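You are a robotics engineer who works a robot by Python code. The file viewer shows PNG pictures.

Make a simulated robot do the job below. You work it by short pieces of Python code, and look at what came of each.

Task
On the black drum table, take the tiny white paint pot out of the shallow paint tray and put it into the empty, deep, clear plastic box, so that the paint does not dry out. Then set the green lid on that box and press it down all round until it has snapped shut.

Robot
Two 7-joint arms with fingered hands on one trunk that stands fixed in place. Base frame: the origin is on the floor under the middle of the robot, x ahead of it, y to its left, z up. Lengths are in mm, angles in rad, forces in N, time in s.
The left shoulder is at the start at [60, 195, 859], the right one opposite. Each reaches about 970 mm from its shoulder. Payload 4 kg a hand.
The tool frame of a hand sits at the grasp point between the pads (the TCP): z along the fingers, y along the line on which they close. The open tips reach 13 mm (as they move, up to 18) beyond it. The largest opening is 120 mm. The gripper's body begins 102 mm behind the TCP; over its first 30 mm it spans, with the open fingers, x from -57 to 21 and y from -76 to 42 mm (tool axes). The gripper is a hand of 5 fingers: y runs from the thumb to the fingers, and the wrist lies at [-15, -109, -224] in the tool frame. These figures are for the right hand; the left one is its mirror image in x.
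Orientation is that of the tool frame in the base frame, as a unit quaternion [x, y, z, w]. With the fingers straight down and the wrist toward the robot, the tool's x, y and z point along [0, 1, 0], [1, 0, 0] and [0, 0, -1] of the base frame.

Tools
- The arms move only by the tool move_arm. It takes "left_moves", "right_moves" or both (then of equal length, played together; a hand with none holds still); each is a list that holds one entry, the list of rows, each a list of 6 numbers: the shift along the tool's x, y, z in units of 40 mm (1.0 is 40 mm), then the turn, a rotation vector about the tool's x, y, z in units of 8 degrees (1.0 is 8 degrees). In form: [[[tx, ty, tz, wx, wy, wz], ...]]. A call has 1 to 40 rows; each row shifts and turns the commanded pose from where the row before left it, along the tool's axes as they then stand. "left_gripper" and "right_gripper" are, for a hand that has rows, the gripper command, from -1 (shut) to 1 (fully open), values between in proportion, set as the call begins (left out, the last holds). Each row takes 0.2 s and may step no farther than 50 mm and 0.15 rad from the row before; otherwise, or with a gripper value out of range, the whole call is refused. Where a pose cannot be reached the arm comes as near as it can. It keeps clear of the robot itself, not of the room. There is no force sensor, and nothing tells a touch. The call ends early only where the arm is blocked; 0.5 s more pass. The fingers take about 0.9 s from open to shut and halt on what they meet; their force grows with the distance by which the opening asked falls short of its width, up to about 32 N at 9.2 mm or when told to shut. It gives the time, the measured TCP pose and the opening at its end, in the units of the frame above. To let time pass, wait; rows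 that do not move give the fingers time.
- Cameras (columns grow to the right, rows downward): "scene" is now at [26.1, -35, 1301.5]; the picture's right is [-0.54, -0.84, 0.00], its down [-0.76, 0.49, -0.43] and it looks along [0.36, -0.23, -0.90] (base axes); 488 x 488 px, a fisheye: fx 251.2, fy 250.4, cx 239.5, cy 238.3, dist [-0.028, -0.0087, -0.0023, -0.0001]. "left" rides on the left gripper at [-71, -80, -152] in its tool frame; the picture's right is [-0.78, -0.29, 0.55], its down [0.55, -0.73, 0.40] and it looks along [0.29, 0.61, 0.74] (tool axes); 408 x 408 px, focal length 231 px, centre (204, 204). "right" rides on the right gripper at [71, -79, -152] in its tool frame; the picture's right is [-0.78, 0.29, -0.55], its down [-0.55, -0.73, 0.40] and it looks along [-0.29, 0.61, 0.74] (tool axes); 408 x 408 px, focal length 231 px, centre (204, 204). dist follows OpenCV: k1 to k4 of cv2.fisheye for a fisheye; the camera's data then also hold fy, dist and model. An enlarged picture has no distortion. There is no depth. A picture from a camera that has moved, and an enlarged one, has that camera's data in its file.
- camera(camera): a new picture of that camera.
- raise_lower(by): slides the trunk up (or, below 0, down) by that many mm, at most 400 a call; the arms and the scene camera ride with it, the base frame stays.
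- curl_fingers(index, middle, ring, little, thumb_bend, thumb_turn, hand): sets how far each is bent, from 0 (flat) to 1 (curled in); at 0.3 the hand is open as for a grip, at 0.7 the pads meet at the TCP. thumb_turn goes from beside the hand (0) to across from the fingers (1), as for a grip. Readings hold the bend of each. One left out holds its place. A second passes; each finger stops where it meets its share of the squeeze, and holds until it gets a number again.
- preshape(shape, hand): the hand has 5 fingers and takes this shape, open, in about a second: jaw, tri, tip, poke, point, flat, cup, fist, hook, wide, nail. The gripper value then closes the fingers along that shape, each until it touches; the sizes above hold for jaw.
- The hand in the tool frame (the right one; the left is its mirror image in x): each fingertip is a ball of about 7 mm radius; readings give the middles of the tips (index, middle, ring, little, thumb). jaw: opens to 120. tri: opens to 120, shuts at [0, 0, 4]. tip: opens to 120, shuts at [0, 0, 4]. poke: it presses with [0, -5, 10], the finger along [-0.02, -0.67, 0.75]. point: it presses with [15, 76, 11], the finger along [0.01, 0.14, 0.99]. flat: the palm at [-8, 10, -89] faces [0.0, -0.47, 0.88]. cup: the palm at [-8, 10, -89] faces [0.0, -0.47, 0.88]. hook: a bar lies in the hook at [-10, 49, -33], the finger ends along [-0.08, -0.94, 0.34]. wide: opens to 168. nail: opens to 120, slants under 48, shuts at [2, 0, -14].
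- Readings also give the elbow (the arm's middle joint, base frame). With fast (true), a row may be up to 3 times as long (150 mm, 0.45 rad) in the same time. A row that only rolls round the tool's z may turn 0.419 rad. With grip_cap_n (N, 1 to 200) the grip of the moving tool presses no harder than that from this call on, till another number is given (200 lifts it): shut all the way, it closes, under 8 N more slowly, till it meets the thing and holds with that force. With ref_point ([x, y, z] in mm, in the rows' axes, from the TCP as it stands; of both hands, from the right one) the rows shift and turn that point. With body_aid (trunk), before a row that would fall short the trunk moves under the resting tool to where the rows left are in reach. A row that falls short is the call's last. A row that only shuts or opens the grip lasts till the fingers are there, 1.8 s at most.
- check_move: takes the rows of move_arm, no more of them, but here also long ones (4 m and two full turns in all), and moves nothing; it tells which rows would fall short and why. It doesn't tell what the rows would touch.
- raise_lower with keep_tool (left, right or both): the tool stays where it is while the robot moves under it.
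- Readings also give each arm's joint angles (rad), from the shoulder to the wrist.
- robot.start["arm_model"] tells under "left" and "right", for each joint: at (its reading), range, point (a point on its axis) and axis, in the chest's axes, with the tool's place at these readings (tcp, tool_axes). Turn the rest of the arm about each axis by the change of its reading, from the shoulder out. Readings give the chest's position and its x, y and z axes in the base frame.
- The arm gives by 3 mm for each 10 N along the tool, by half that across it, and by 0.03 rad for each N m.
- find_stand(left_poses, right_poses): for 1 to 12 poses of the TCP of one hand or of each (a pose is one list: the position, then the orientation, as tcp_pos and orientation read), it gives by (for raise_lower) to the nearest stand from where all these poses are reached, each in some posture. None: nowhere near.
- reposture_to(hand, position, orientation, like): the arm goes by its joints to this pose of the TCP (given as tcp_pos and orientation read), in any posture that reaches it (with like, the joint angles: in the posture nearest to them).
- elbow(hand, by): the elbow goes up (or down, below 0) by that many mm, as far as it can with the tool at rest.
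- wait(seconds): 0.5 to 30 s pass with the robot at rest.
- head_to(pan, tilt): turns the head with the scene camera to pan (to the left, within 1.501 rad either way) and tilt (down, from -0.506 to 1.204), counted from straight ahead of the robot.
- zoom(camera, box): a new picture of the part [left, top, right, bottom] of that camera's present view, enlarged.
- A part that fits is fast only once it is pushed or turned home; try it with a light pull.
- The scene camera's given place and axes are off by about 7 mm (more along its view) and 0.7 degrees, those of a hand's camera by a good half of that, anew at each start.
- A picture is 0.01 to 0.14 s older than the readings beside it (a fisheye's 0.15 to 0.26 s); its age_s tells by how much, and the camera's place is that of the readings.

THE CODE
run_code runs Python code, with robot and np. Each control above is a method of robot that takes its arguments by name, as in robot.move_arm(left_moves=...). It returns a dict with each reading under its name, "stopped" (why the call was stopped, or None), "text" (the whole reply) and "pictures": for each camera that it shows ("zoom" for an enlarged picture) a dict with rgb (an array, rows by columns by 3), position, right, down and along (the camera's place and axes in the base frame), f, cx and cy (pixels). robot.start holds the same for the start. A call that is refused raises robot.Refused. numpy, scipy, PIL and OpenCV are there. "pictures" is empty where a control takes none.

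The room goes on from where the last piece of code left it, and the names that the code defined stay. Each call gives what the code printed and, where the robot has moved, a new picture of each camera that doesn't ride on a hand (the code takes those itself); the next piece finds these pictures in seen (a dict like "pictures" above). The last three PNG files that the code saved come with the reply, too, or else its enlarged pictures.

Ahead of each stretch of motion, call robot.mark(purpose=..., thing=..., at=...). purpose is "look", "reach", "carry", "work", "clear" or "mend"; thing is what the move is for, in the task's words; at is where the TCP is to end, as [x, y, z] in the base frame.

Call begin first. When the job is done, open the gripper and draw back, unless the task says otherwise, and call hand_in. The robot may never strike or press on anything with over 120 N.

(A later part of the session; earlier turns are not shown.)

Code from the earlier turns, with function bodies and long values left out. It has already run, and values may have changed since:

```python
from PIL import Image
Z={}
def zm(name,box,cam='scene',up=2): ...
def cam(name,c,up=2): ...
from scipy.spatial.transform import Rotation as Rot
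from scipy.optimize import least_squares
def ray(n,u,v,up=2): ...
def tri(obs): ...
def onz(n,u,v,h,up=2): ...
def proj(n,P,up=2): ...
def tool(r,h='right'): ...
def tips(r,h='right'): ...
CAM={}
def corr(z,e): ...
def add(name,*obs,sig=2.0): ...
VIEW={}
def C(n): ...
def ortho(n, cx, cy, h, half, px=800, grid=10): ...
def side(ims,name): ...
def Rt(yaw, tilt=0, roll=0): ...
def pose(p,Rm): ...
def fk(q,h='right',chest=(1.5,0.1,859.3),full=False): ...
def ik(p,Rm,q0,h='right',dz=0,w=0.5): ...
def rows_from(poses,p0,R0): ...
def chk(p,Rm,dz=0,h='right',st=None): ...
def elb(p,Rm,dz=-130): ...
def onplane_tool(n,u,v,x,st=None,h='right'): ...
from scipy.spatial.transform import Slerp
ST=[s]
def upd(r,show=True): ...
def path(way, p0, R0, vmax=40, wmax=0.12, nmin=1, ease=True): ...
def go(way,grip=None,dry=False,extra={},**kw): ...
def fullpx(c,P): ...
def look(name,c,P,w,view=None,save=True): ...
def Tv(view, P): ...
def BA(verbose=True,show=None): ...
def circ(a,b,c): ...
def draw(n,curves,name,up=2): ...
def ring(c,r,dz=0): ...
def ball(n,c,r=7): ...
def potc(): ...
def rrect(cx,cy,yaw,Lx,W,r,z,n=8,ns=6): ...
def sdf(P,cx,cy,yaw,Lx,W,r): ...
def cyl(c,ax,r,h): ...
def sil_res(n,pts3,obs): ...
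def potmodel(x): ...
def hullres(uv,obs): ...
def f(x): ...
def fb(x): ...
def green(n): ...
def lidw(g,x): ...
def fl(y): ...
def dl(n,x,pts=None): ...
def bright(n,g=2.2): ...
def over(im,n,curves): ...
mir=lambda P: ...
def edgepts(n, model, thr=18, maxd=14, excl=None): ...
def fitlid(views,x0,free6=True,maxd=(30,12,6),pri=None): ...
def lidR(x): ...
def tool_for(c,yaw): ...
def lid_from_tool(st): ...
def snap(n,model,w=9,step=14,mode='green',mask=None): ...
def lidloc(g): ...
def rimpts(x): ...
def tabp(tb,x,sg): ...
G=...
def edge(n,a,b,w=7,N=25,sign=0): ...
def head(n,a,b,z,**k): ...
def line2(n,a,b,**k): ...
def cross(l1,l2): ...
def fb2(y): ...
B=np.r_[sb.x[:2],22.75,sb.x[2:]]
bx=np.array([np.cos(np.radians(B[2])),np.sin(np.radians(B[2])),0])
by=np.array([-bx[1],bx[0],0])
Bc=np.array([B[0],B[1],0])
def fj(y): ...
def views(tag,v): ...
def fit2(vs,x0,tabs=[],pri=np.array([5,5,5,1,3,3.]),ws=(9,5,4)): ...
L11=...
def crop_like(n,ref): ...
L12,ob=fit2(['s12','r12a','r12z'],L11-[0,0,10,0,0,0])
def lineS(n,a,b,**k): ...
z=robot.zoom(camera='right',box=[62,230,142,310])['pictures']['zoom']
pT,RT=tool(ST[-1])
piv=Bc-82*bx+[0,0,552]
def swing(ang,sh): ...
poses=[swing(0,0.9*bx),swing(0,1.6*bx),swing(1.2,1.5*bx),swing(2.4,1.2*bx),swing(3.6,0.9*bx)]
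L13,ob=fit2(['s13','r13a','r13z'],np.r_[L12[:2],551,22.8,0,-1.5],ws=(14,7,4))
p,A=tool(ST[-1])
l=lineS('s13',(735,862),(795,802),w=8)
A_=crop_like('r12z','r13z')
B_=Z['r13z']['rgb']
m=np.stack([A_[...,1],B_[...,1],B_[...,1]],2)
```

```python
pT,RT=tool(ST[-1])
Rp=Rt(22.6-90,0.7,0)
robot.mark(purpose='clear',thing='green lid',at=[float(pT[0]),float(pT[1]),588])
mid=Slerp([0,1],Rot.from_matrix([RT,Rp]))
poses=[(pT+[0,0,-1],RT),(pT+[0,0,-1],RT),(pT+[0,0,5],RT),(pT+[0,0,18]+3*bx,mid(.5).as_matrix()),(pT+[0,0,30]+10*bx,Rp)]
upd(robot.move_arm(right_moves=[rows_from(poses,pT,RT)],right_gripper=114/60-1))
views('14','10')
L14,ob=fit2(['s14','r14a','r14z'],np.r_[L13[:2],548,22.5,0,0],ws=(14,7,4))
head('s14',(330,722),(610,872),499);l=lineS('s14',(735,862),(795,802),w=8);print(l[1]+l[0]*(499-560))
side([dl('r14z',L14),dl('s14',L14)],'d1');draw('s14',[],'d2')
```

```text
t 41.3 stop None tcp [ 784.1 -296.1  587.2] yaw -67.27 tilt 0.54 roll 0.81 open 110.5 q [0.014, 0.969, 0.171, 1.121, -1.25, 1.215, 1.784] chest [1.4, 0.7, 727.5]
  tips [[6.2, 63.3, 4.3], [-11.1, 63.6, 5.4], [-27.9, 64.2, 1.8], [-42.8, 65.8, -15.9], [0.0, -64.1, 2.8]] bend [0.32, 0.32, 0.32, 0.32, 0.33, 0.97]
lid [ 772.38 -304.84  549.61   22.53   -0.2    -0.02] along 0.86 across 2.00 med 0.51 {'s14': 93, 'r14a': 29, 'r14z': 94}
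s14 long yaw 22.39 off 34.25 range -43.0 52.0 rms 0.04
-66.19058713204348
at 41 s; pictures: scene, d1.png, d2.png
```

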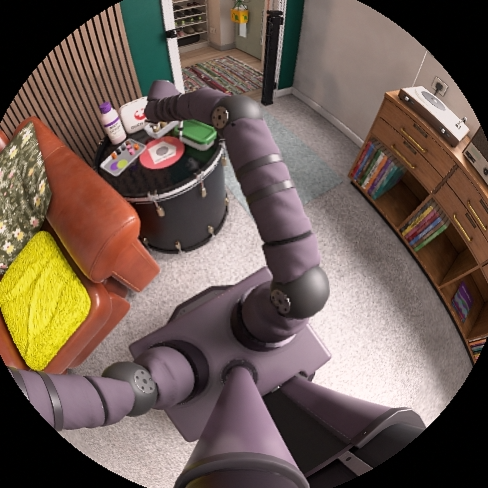

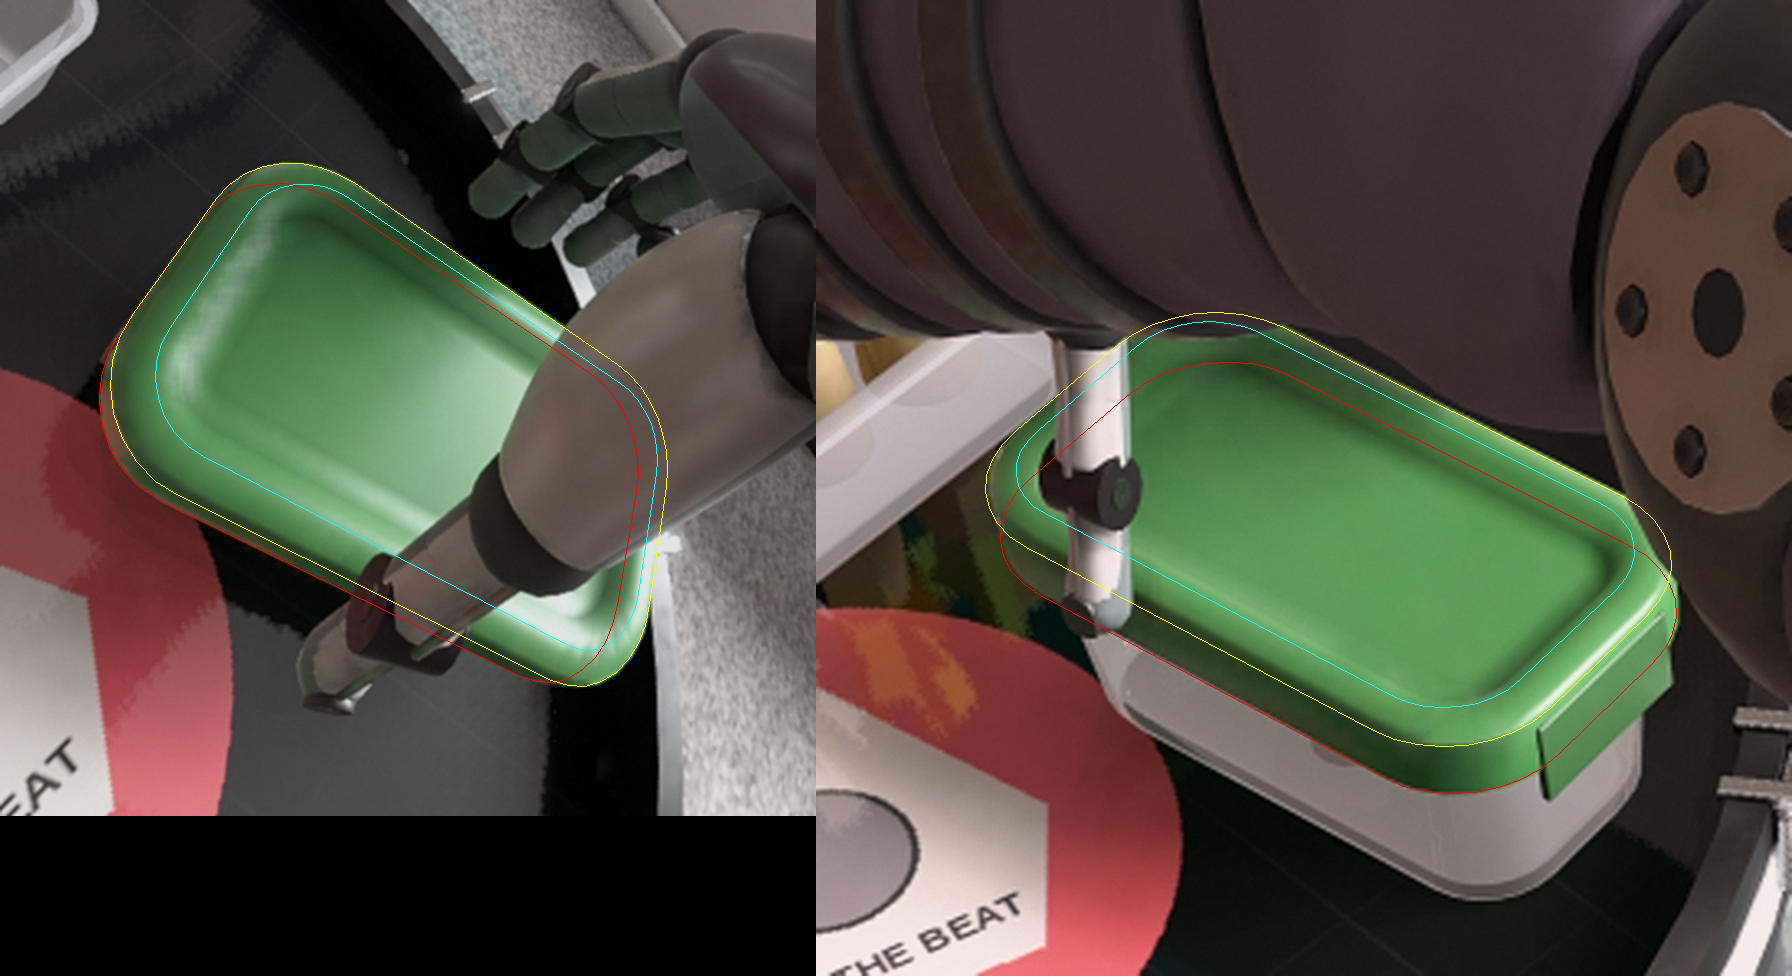

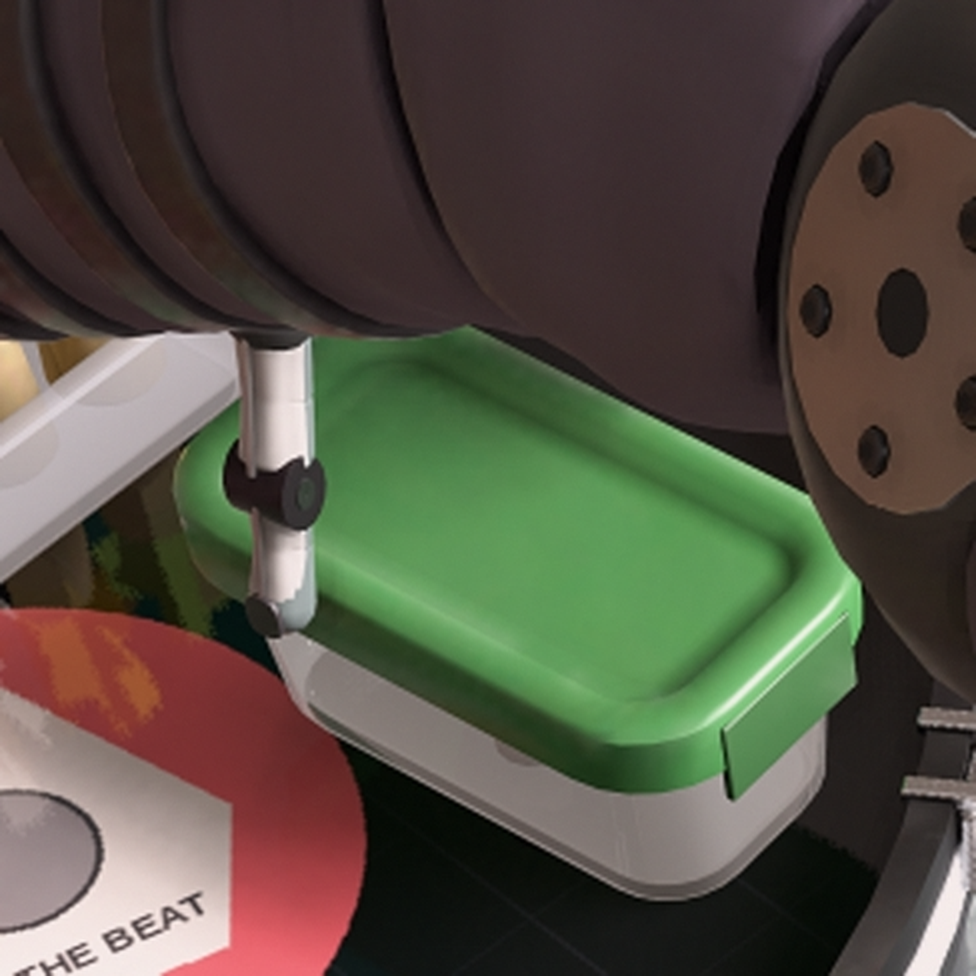

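```python
def W(al,ac,z):return Bc+al*bx+ac*by+[0,0,z]
def eline(n,P,Q,w=9,N=21):
    a,b=proj(C(n),np.array([P,Q]));return edge(n,a,b,w=w,N=N)
def meas(n,zl=549,segs=((-55,-20),(-10,15),(25,52))):
    e=eline(n,W(-42,35.3,499),W(42,35.3,499),w=10);P=np.array([onz(C(n),u,v,499) for u,v in e])
    f=least_squares(lambda c:np.polyval(c,(P-Bc)@bx)-(P-Bc)@by,[0,35],loss='cauchy',f_scale=.2).x
    e=eline(n,W(-71,12,499),W(-71,-12,499),w=10);l0=np.median((np.array([onz(C(n),u,v,499) for u,v in e])-Bc)@bx)
    out=[]
    for s0,s1 in segs:
        e=eline(n,W(s0,f[1]+13.9,zl),W(s1,f[1]+13.9,zl),w=14);zs=[]
        for u,v in e:
            p,d=ray(C(n),u,v);nn=by-f[0]*bx;t=(f[1]+13.9-(p-Bc)@nn)/(d@nn);zs.append(p[2]+t*d[2])
        out.append((np.median(zs).round(2),np.median(np.abs(zs-np.median(zs))).round(2)))
    e=eline(n,W(l0-14.5,18,zl-9),W(l0-14.5,-12,zl-9),w=14);zs=[]
    for u,v in e:
        p,d=ray(C(n),u,v);t=(l0-14.5-(p-Bc)@bx)/(d@bx);zs.append(p[2]+t*d[2])
    print(n,'box base across %.2f yaw %.2f along %.2f | skirt z (near..far)'%(f[1],B[2]+np.degrees(f[0]),l0),[(float(a),float(b)) for a,b in out],'| tab z %.2f'%np.median(zs))
for n in('s13','s14'):meas(n)
meas('s12',553)
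pT,RT=tool(ST[-1])
for al in(58,-58):
    go([(W(al+1,1,585),Rp),(W(al+1,1,560),Rp)],dry=True)
    print(ik(W(al+1,1,575),Rp,np.array(ST[-1]['right_joint angles']),dz=-131))
```

```text
s13 box base across 35.50 yaw 22.48 along -71.15 | skirt z (near..far) [(550.49, 0.15), (550.0, 0.97), (549.26, 0.13)] | tab z 542.09
s14 box base across 35.75 yaw 22.35 along -70.55 | skirt z (near..far) [(548.26, 0.04), (548.2, 0.02), (548.26, 1.81)] | tab z 539.52
s12 box base across 35.02 yaw 22.75 along -71.15 | skirt z (near..far) [(552.81, 0.48), (554.74, 0.59), (557.28, 0.39)] | tab z 540.60
2 rows every row is in reach
right fingertips at the last pose, as now bent (base frame): [[857.0, -342.0, 556.0], [841.0, -348.0, 556.0], [826.0, -355.0, 560.0], [812.0, -362.0, 577.0], [802.0, -226.0, 556.0]]
(array([-0.01,  1.21,  0.22,  0.7 , -1.26,  1.29,  1.63]), np.float64(0.003637856299721722))
3 rows every row is in reach
right fingertips at the last pose, as now bent (base frame): [[750.0, -386.0, 555.0], [734.0, -393.0, 555.0], [719.0, -400.0, 559.0], [705.0, -407.0, 576.0], [695.0, -270.0, 555.0]]
(array([ 0.07,  0.76,  0.13,  1.53, -1.32,  1.07,  1.96]), np.float64(0.0012822701332098313))
at 41 s; pictures: scene
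```

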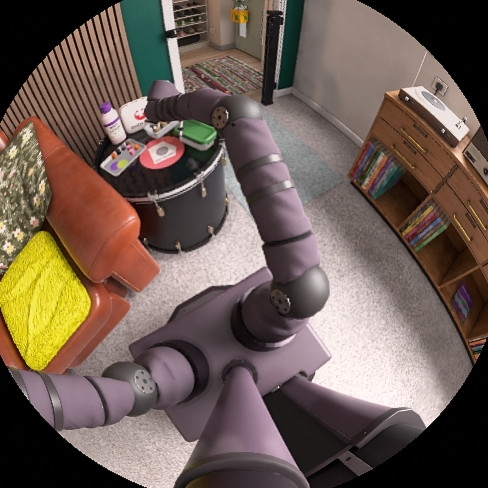

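```python
pT,RT=tool(ST[-1])
Rp=Rt(22.4-90,0.9,0)
Pf=W(52,2.2,564)
robot.mark(purpose='work',thing='green lid',at=[float(Pf[0]),float(Pf[1]),575])
poses=[(W(30,3.5,589),Rp),(W(46,2.4,588),Rp),(W(52,2.2,584),Rp)]+[(W(52,2.2,z),Rp) for z in(579,574,569,564,564)]
upd(robot.move_arm(right_moves=[rows_from(poses,pT,RT)],right_gripper=64/60-1,grip_cap_n=200))
CMD=poses[-1]
print('tips',tips(ST[-1]))
views('15','10');meas('s15',547)
side([draw('r15z',[],None),draw('s15',[],None)],'d1')
```

```text
t 43.4 stop None tcp [ 820.1 -287.5  579.3] yaw -67.74 tilt 0.45 roll -1.08 open 64.5 q [-0.007, 1.14, 0.188, 0.824, -1.234, 1.248, 1.688] chest [0.9, 0.4, 728.0]
  tips [[5.6, 37.8, 4.0], [-10.8, 38.0, 4.5], [-28.7, 40.4, 1.3], [-43.2, 41.5, -14.9], [-0.4, -40.4, 2.4]] bend [0.49, 0.5, 0.49, 0.49, 0.48, 1.0]
tips [[ 839.68 -320.36  575.7 ]
 [ 824.59 -326.76  574.89]
 [ 808.87 -335.76  577.77]
 [ 795.54 -342.27  593.71]
 [ 804.48 -250.26  576.58]]
s15 box base across 34.54 yaw 21.71 along -69.02 | skirt z (near..far) [(548.13, 0.03), (548.13, 0.02), (548.15, 0.04)] | tab z 542.10
at 43 s; pictures: scene, d1.png
```

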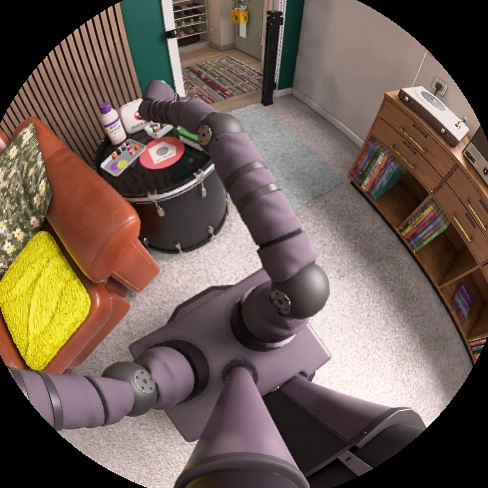

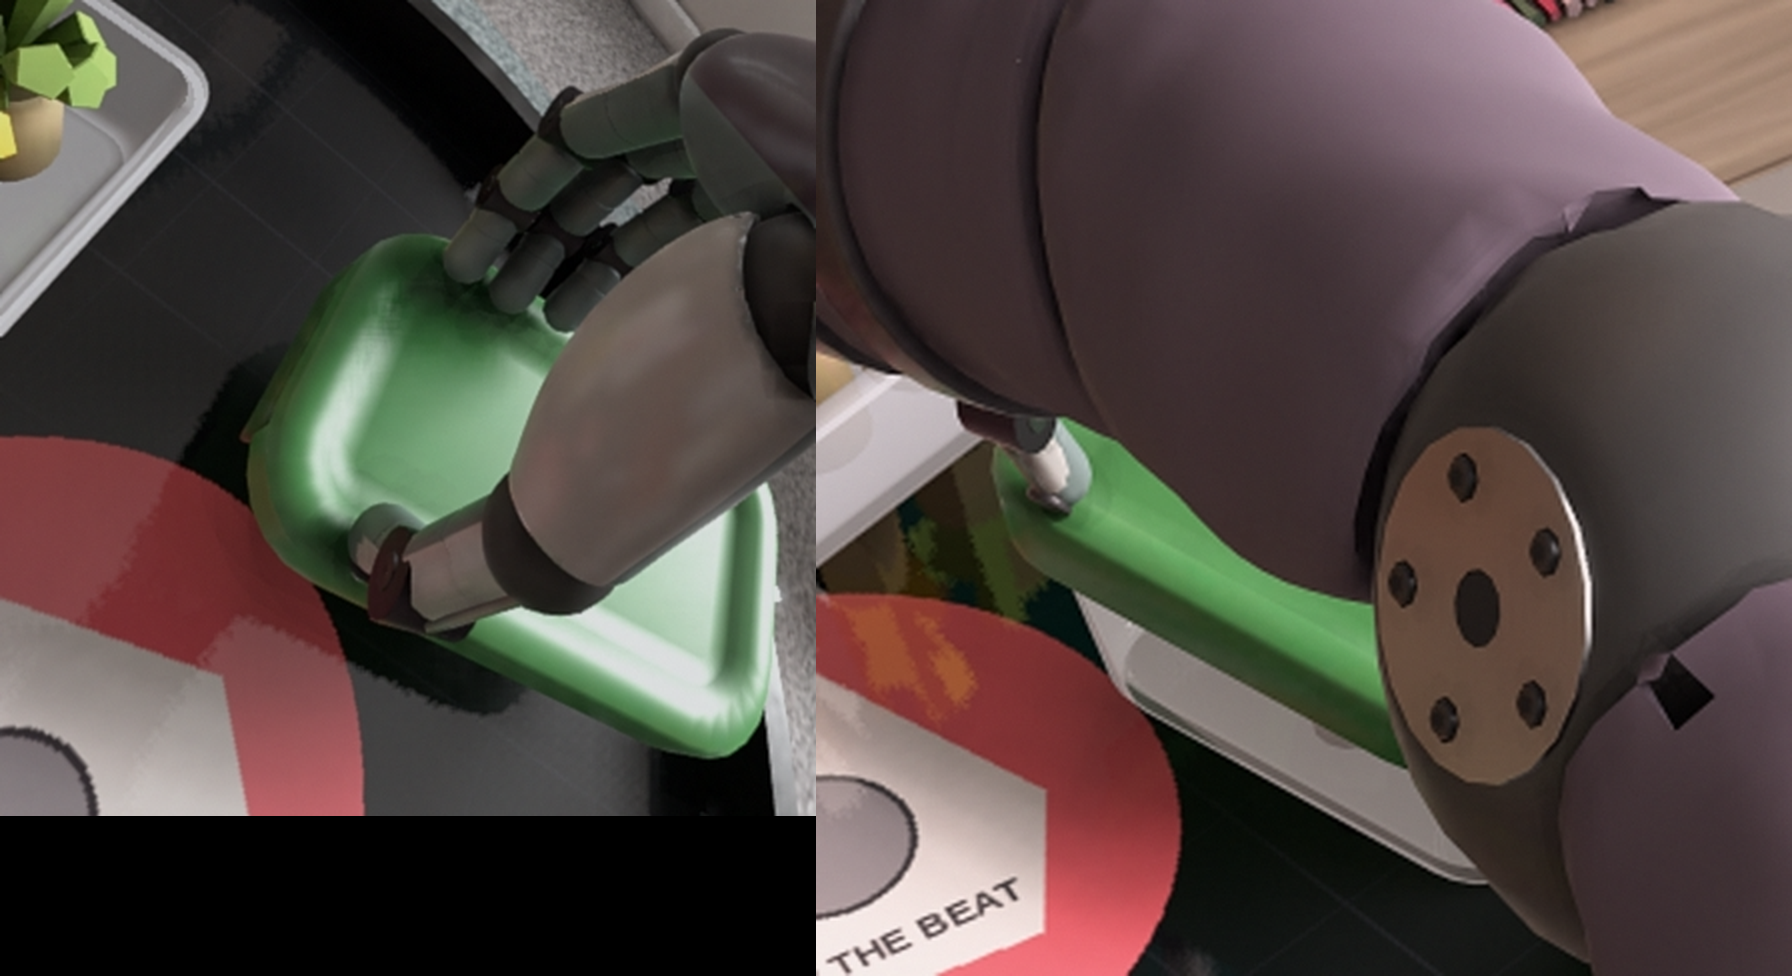

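```python
Rp=Rt(22.0-90,1.2,0)
def press(al,ac,zp,zup=586):
    global CMD
    p0,R0=CMD;a0=(p0-Bc)@bx;c0=(p0-Bc)@by
    poses=[(W(a0,c0,576),R0),(W(a0+(al-a0)*.05,c0,zup),R0),(W(a0+(al-a0)*.55,(ac+c0)/2,zup+2),Rp),(W(al,ac,zup-1),Rp)]+[(W(al,ac,z),Rp) for z in list(np.linspace(580,zp,4))+[zp]]
    robot.mark(purpose='work',thing='green lid',at=[float(a) for a in W(al,ac,578)])
    upd(robot.move_arm(right_moves=[rows_from(poses,p0,R0)]));CMD=poses[-1]
    p,_=tool(ST[-1]);print('along',(p-Bc)@bx,'across',(p-Bc)@by,'give',p[2]-zp);print('tips',tips(ST[-1]))
press(3,1.0,563)
views('16','10');meas('s16',547)
side([draw('r16z',[],None),draw('s16',[],None)],'d1')
```

```text
t 45.8 stop None tcp [ 775.7 -305.5  578.2] yaw -67.85 tilt 0.33 roll -1.10 open 65.3 q [0.03, 0.93, 0.147, 1.21, -1.255, 1.148, 1.847] chest [0.4, 0.5, 728.3]
  tips [[6.0, 39.0, 4.1], [-11.5, 39.6, 4.8], [-28.7, 40.4, 1.3], [-43.2, 41.5, -14.9], [-1.8, -40.5, 4.5]] bend [0.49, 0.48, 0.49, 0.49, 0.48, 1.0]
along 3.667344723262135 across 0.10691061733427396 give 15.200000000000045
tips [[ 796.04 -339.35  574.44]
 [ 780.07 -346.5   573.41]
 [ 764.38 -353.74  576.58]
 [ 751.04 -360.25  592.51]
 [ 758.86 -268.66  573.43]]
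s16 box base across 34.94 yaw 21.48 along -71.08 | skirt z (near..far) [(548.24, 0.04), (548.21, 0.03), (548.22, 0.04)] | tab z 539.72
at 46 s; pictures: scene, d1.png
```

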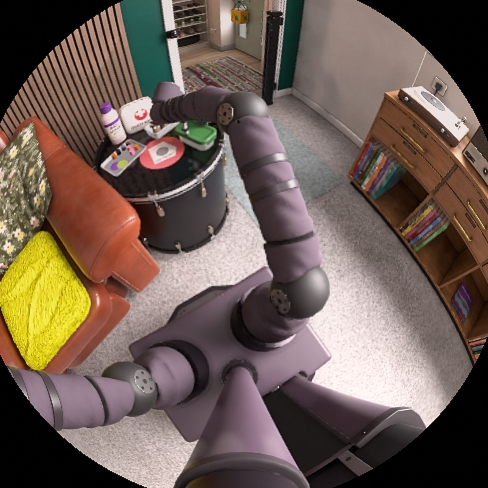

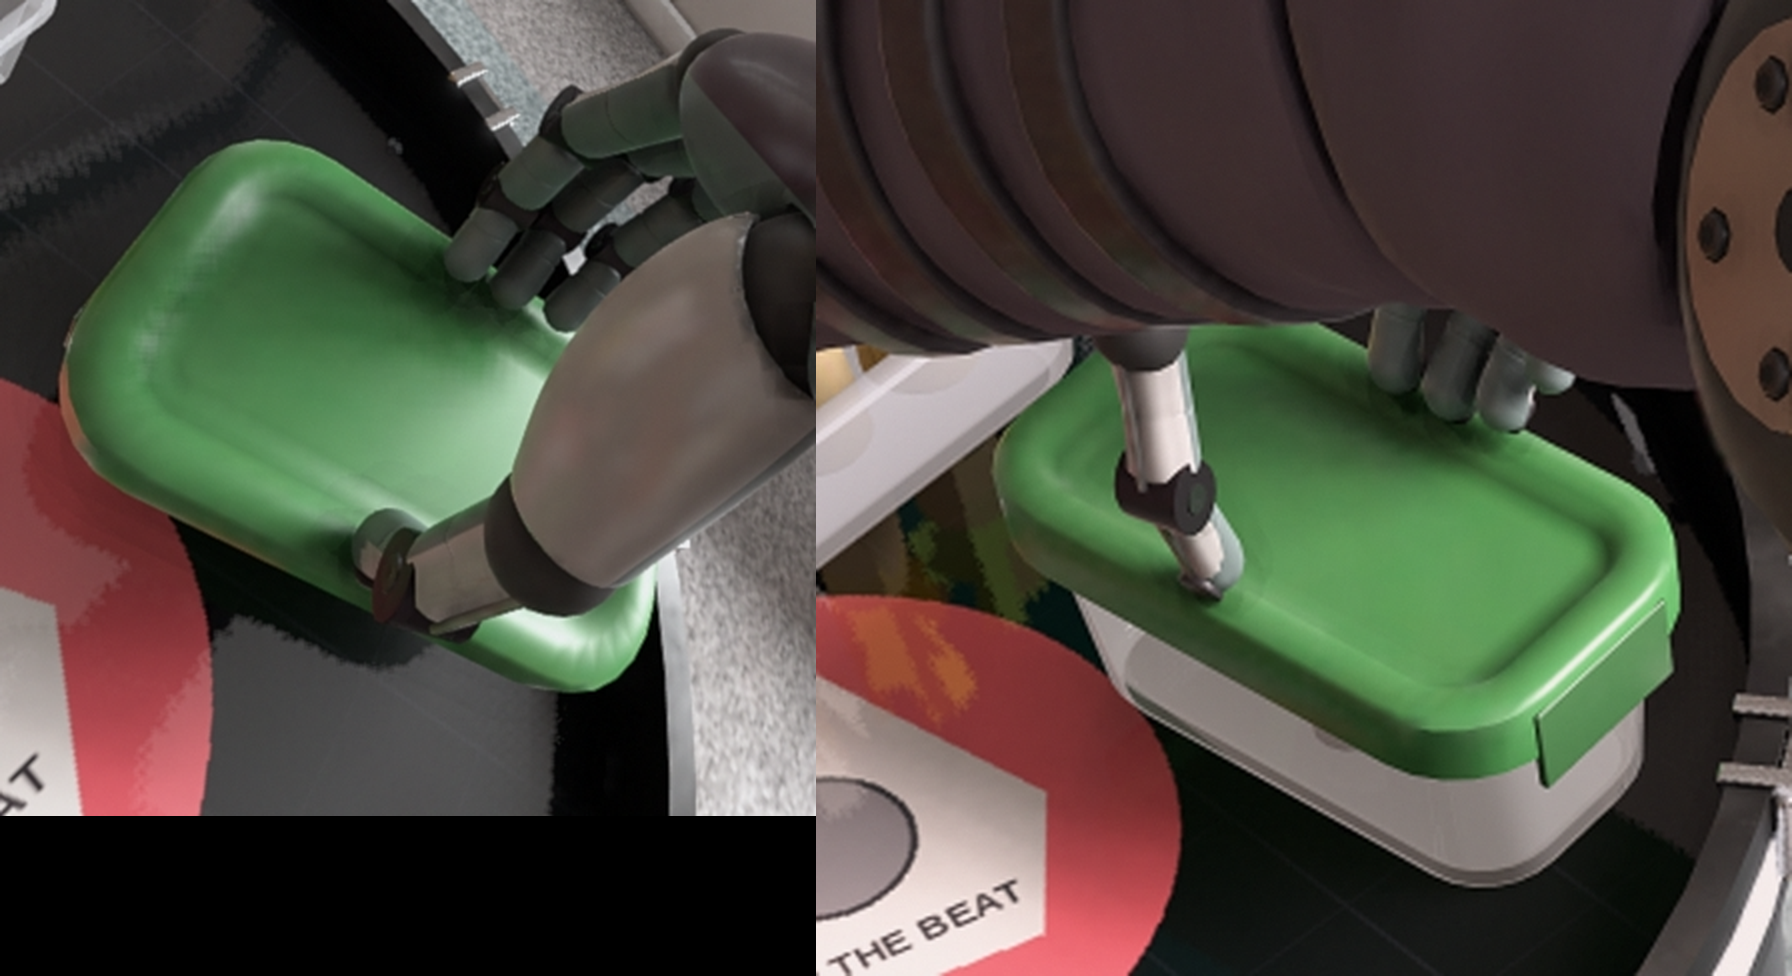

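```python
Rp=Rt(21.5-90,1.2,0)
press(-48,1.5,563)
views('17','10');meas('s17',547,segs=((-25,-10),(-5,15),(25,52)))
side([draw('r17z',[],None),draw('s17',[],None)],'d1')
```

```text
t 48.2 stop None tcp [ 729.1 -325.9  579.5] yaw -68.55 tilt 0.23 roll -1.24 open 64.5 q [0.063, 0.773, 0.124, 1.478, -1.29, 1.077, 1.957] chest [0.5, 0.4, 728.0]
  tips [[6.2, 37.9, 4.7], [-11.2, 38.0, 4.4], [-28.7, 40.4, 1.3], [-43.2, 41.5, -14.9], [-0.6, -40.9, 4.4]] bend [0.49, 0.49, 0.49, 0.49, 0.48, 1.0]
along -47.196124173972066 across -0.6852583924670717 give 16.5
tips [[ 748.83 -358.89  575.09]
 [ 732.67 -365.35  575.01]
 [ 717.2  -373.99  577.75]
 [ 703.75 -380.38  593.63]
 [ 713.68 -288.03  574.92]]
s17 box base across 34.68 yaw 21.43 along -71.00 | skirt z (near..far) [(548.17, 0.02), (548.17, 0.03), (548.17, 0.04)] | tab z 539.62
at 48 s; pictures: scene, d1.png
```

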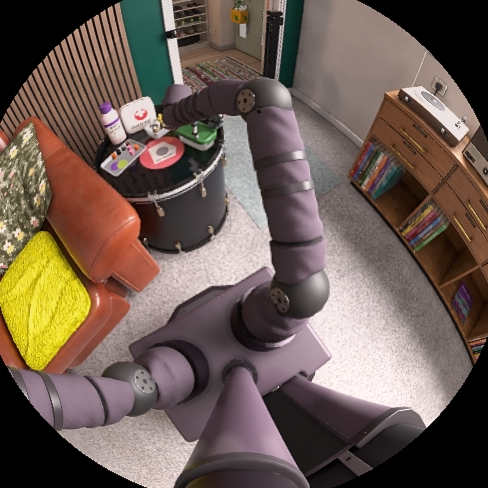

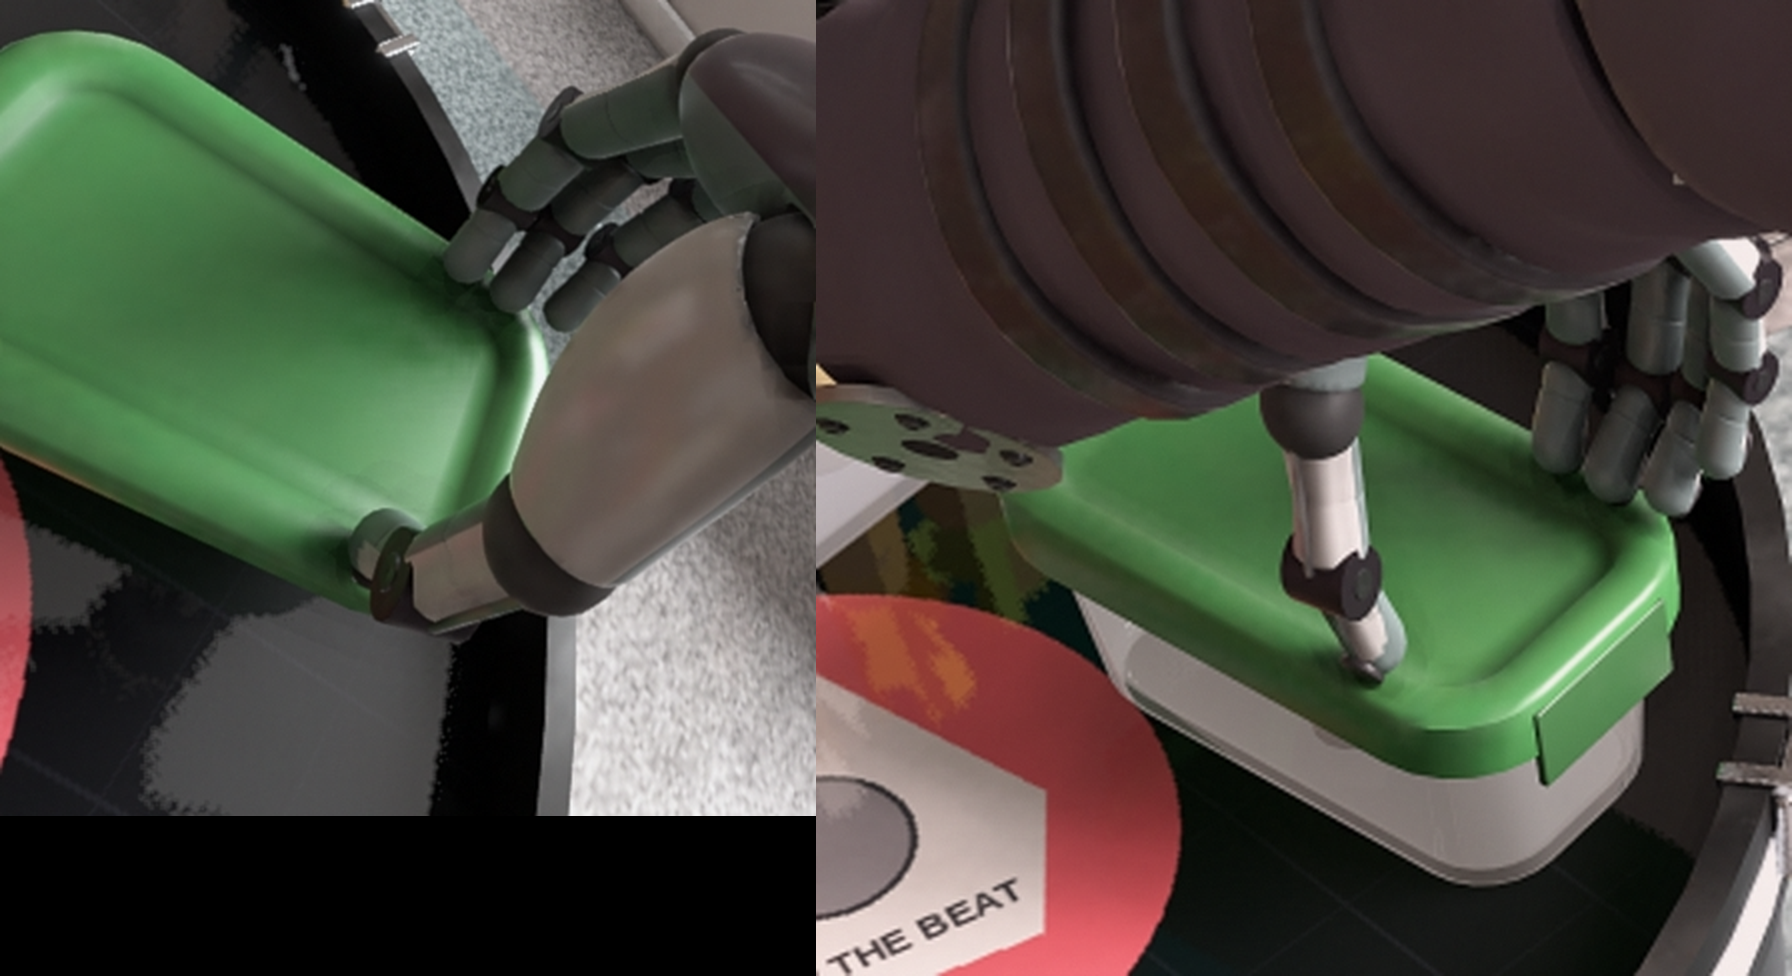

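```python
p0,R0=CMD
Rq=Rt(21.45-90,0.9,0)
Pq=W(3,4,560.5)
robot.mark(purpose='reach',thing='green lid',at=[float(a) for a in Pq])
poses=[(W(-48,1.5,576),R0),(W(-46,1.5,586),R0),(W(-30,2.3,590),Rq)]
upd(robot.move_arm(right_moves=[rows_from(poses,p0,R0)]));CMD=poses[-1]
p0,R0=tool(ST[-1])
poses=[(W(-12,3.3,590),Rq),(W(0,3.9,588),Rq),(W(3,4,582),Rq),(W(3,4,571),Rq),(W(3,4,563),Rq),(Pq,Rq)]
upd(robot.move_arm(right_moves=[rows_from(poses,p0,R0)],right_gripper=116/60-1))
upd(robot.move_arm(right_moves=[[[0,0,0,0,0,0]]],right_gripper=-1,grip_cap_n=10))
views('18','10');meas('s18',548,segs=((-55,-35),(-35,-20),(30,52)))
side([draw('r18z',[],None),draw('s18',[],None)],'d1')
```

```text
t 49.3 stop None tcp [ 745.1 -316.2  591.8] yaw -68.43 tilt 0.87 roll -0.30 open 64.1 q [0.031, 0.812, 0.126, 1.388, -1.265, 1.131, 1.908] chest [1.1, 0.4, 726.7]
  tips [[5.6, 39.4, 4.8], [-11.0, 38.9, 4.4], [-28.7, 40.4, 1.3], [-43.2, 41.5, -14.9], [-0.1, -39.8, 4.9]] bend [0.49, 0.48, 0.49, 0.49, 0.49, 1.0]
t 50.8 stop None tcp [ 772.3 -304.8  558.3] yaw -68.55 tilt 0.97 roll -0.17 open 110.5 q [0.017, 0.948, 0.117, 1.23, -1.262, 1.138, 1.885] chest [1.1, 0.4, 726.8]
  tips [[5.9, 64.9, 5.3], [-11.3, 64.2, 4.8], [-27.7, 65.4, -0.3], [-42.1, 62.7, -15.0], [0.3, -64.7, 2.4]] bend [0.32, 0.31, 0.31, 0.34, 0.35, 0.97]
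t 52.2 stop None tcp [ 772.1 -304.7  558. ] yaw -68.44 tilt 0.97 roll -0.17 open 95.2 q [0.017, 0.948, 0.117, 1.23, -1.26, 1.136, 1.885] chest [1.1, 0.4, 726.8]
  tips [[5.0, 54.8, 4.5], [-11.4, 55.1, 4.7], [-28.5, 54.5, -0.4], [-42.2, 54.4, -14.5], [1.9, -53.0, 4.8]] bend [0.38, 0.38, 0.38, 0.41, 0.39, 0.98]
s18 box base across 34.78 yaw 20.65 along -70.32 | skirt z (near..far) [(548.25, 0.05), (548.22, 0.02), (548.18, 0.04)] | tab z 539.67
at 52 s; pictures: scene, d1.png
```

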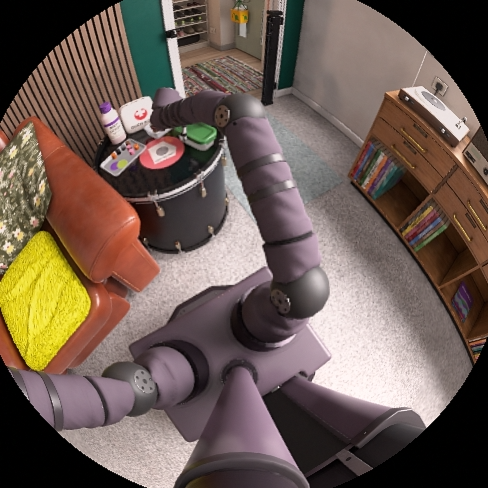

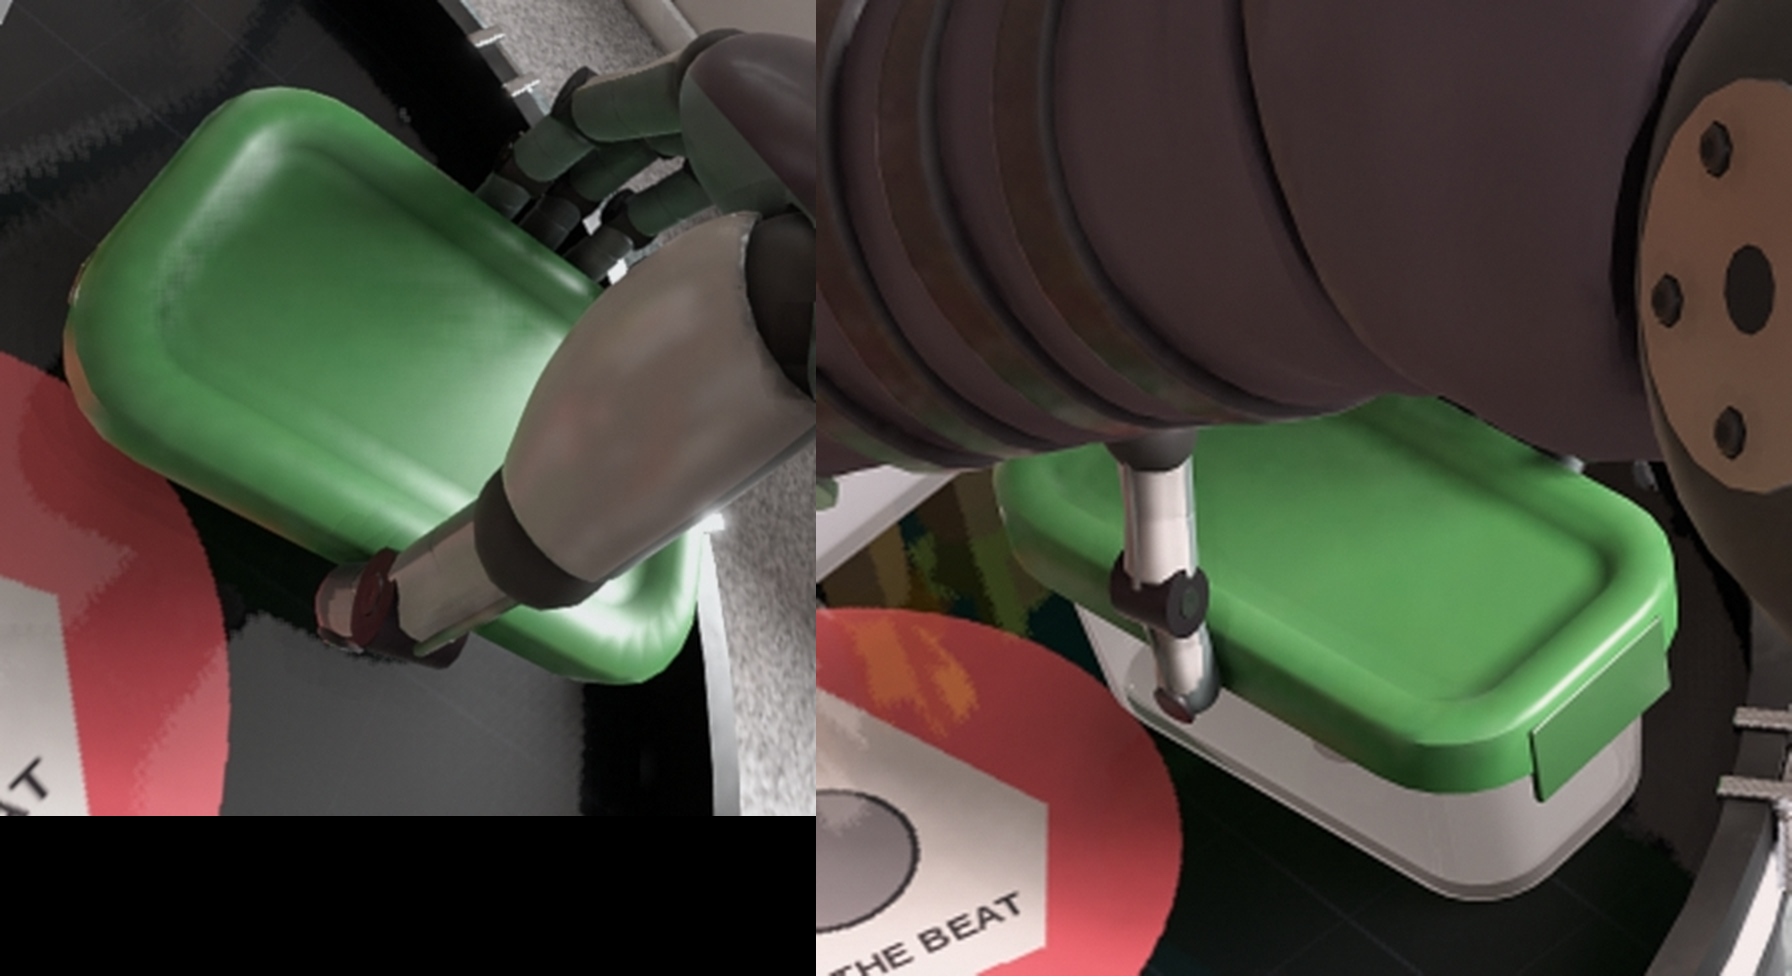

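```python
pT,RT=tool(ST[-1])
robot.mark(purpose='work',thing='green lid',at=[float(a) for a in pT+[0,0,5]])
upd(robot.move_arm(right_moves=[rows_from([(pT+[0,0,2.5],RT),(pT+[0,0,5],RT)],pT,RT)]))
views('19','10')
A_=crop_like('s18','s19');B_=Z['s19']['rgb'];m=np.stack([A_[...,1],B_[...,1],B_[...,1]],2)
side([Image.fromarray(m).resize((976,976),Image.LANCZOS),draw('s19',[],None)],'d1')
```

```text
t 53.1 stop None tcp [ 772.  -304.6  564. ] yaw -68.44 tilt 0.97 roll -0.17 open 95.7 q [0.016, 0.941, 0.117, 1.234, -1.258, 1.141, 1.881] chest [1.2, 0.4, 726.8]
  tips [[5.0, 54.8, 4.5], [-11.4, 55.1, 4.7], [-27.1, 55.2, -0.3], [-42.2, 54.4, -14.5], [1.9, -53.0, 4.8]] bend [0.38, 0.38, 0.38, 0.41, 0.39, 0.98]
at 53 s; pictures: scene, d1.png
```

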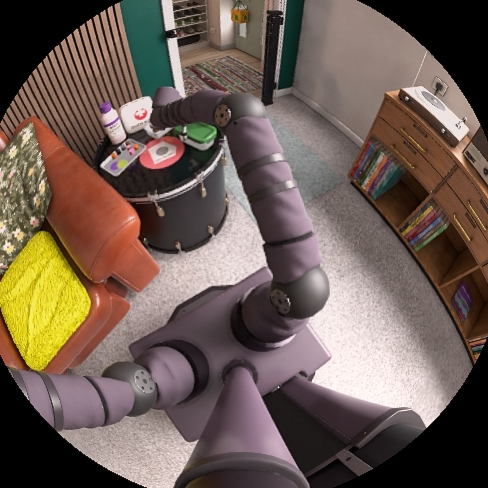

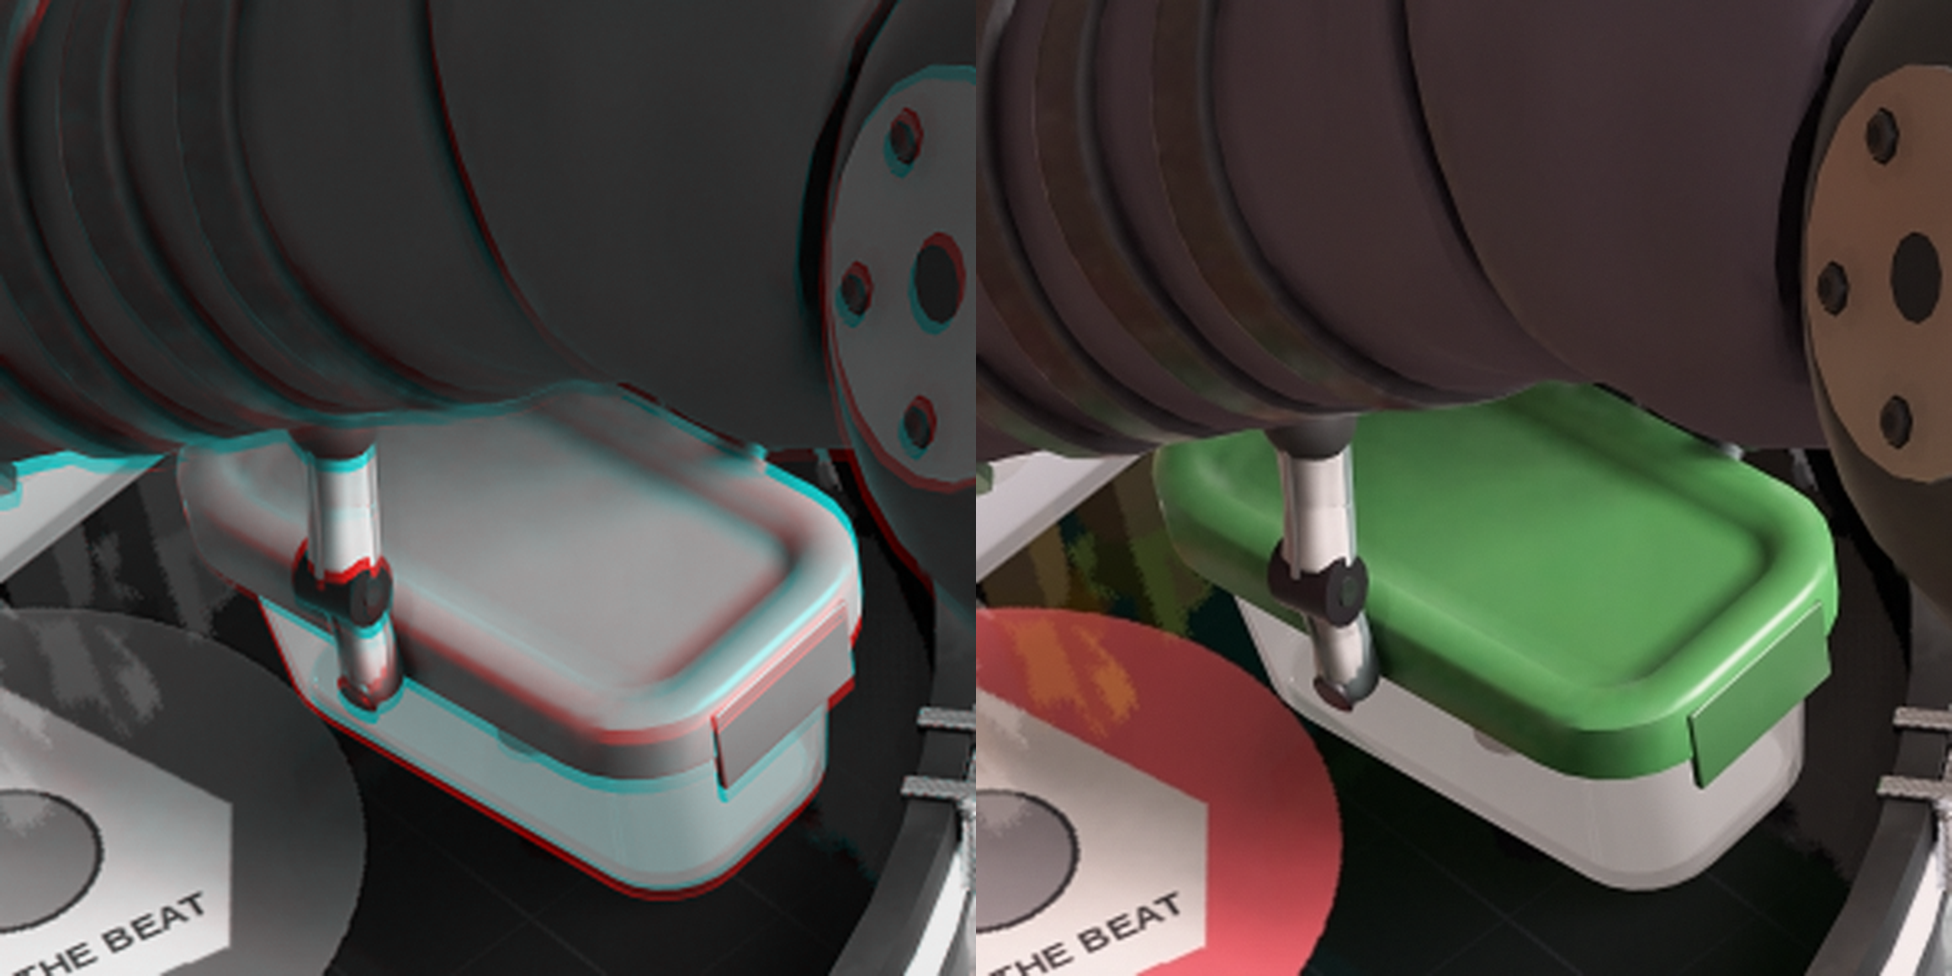

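```python
def zof(n,P,Q,nn,off,w=14):
    e=eline(n,P,Q,w=w);zs=[]
    for u,v in e:
        p,d=ray(C(n),u,v);zs.append(p[2]+(off-(p-Bc)@nn)/(d@nn)*d[2])
    return np.median(zs)
nn=by-np.radians(20.65-B[2])*bx
rs={}
for n,dz in(('s18',0),('s19',5)):
    rs[n]=np.array([zof(n,W(-42,36.3,499+dz),W(0,34.8,499+dz),nn,34.78,w=7),zof(n,W(-50,50.5,548+dz),W(-25,49.6,548+dz),nn,48.68,w=9)])
print('base, skirt rise',rs['s19']-rs['s18'])
```

```text
base, skirt rise [3.7  4.21]
at 53 s; pictures: none, as the robot has not moved
```

```python
pT,RT=tool(ST[-1])
robot.mark(purpose='carry',thing='clear plastic box',at=[float(a) for a in pT-[0,0,6]])
upd(robot.move_arm(right_moves=[rows_from([(pT-[0,0,3.5],RT),(pT-[0,0,6],RT)],pT,RT)]))
pT,RT=tool(ST[-1])
Pe=np.array([640,-380,690.])
robot.mark(purpose='clear',thing='green lid',at=[float(a) for a in Pe])
pre=[(pT,RT),(pT,RT),(pT+[0,0,10],RT),(pT+[0,0,35],RT)]
rows2,_=path([(pT+[-25,-14,80],Rt(-58,1)),(Pe,Rt(-20,0))],*pre[-1],vmax=40,wmax=.13)
rows=rows_from(pre,pT,RT)+rows2
c=robot.check_move(right_moves=[rows]);print(len(rows),c['text'])
if 'every row is in reach' in c['text']:
    upd(robot.move_arm(right_moves=[rows],right_gripper=1))
    look('sF','scene',[860,-160,520],125,'s10');look('sF_box','scene',[774,-307,540],46,'s10');meas('sF_box',548)
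    cam('rF','right')
```

```text
t 53.8 stop None tcp [ 771.5 -303.8  558. ] yaw -68.55 tilt 0.99 roll -0.28 open 95.6 q [0.016, 0.946, 0.112, 1.236, -1.262, 1.134, 1.892] chest [1.0, 0.5, 726.9]
  tips [[5.0, 54.8, 4.5], [-11.4, 55.1, 4.7], [-27.1, 55.2, -0.3], [-42.2, 54.4, -14.5], [1.9, -53.0, 4.8]] bend [0.38, 0.38, 0.38, 0.41, 0.39, 0.98]
12 every row is in reach
right fingertips at the last pose, as now bent (base frame): [[695.0, -393.0, 684.0], [689.0, -409.0, 684.0], [683.0, -424.0, 689.0], [677.0, -438.0, 704.0], [591.0, -361.0, 686.0]]
t 62.0 stop None tcp [ 641.  -380.3  689.5] yaw -20.20 tilt 0.03 roll 0.16 open 112.8 q [0.34, 0.264, 0.262, 1.848, -1.077, 0.555, 0.939] chest [0.7, 0.2, 727.0]
  tips [[6.5, 66.7, 5.2], [-11.1, 66.5, 5.0], [-28.0, 67.1, 0.2], [-43.5, 67.0, -16.8], [0.0, -67.8, 0.9]] bend [0.3, 0.3, 0.3, 0.31, 0.34, 0.97]
sF_box box base across 35.24 yaw 20.58 along -71.15 | skirt z (near..far) [(548.27, 0.03), (548.24, 0.02), (548.25, 0.03)] | tab z 539.76
rF {'position': array([ 590.7, -286.5,  844.2]), 'right': array([ 0.  , -0.83,  0.55]), 'down': array([-0.88, -0.26, -0.39]), 'along': array([ 0.47, -0.48, -0.74]), 'f': 231.4, 'cx': 204.0, 'cy': 204.0, 'age_s': 0.045}
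at 65 s; pictures: scene, sF.png, sF_box.png, rF.png
```

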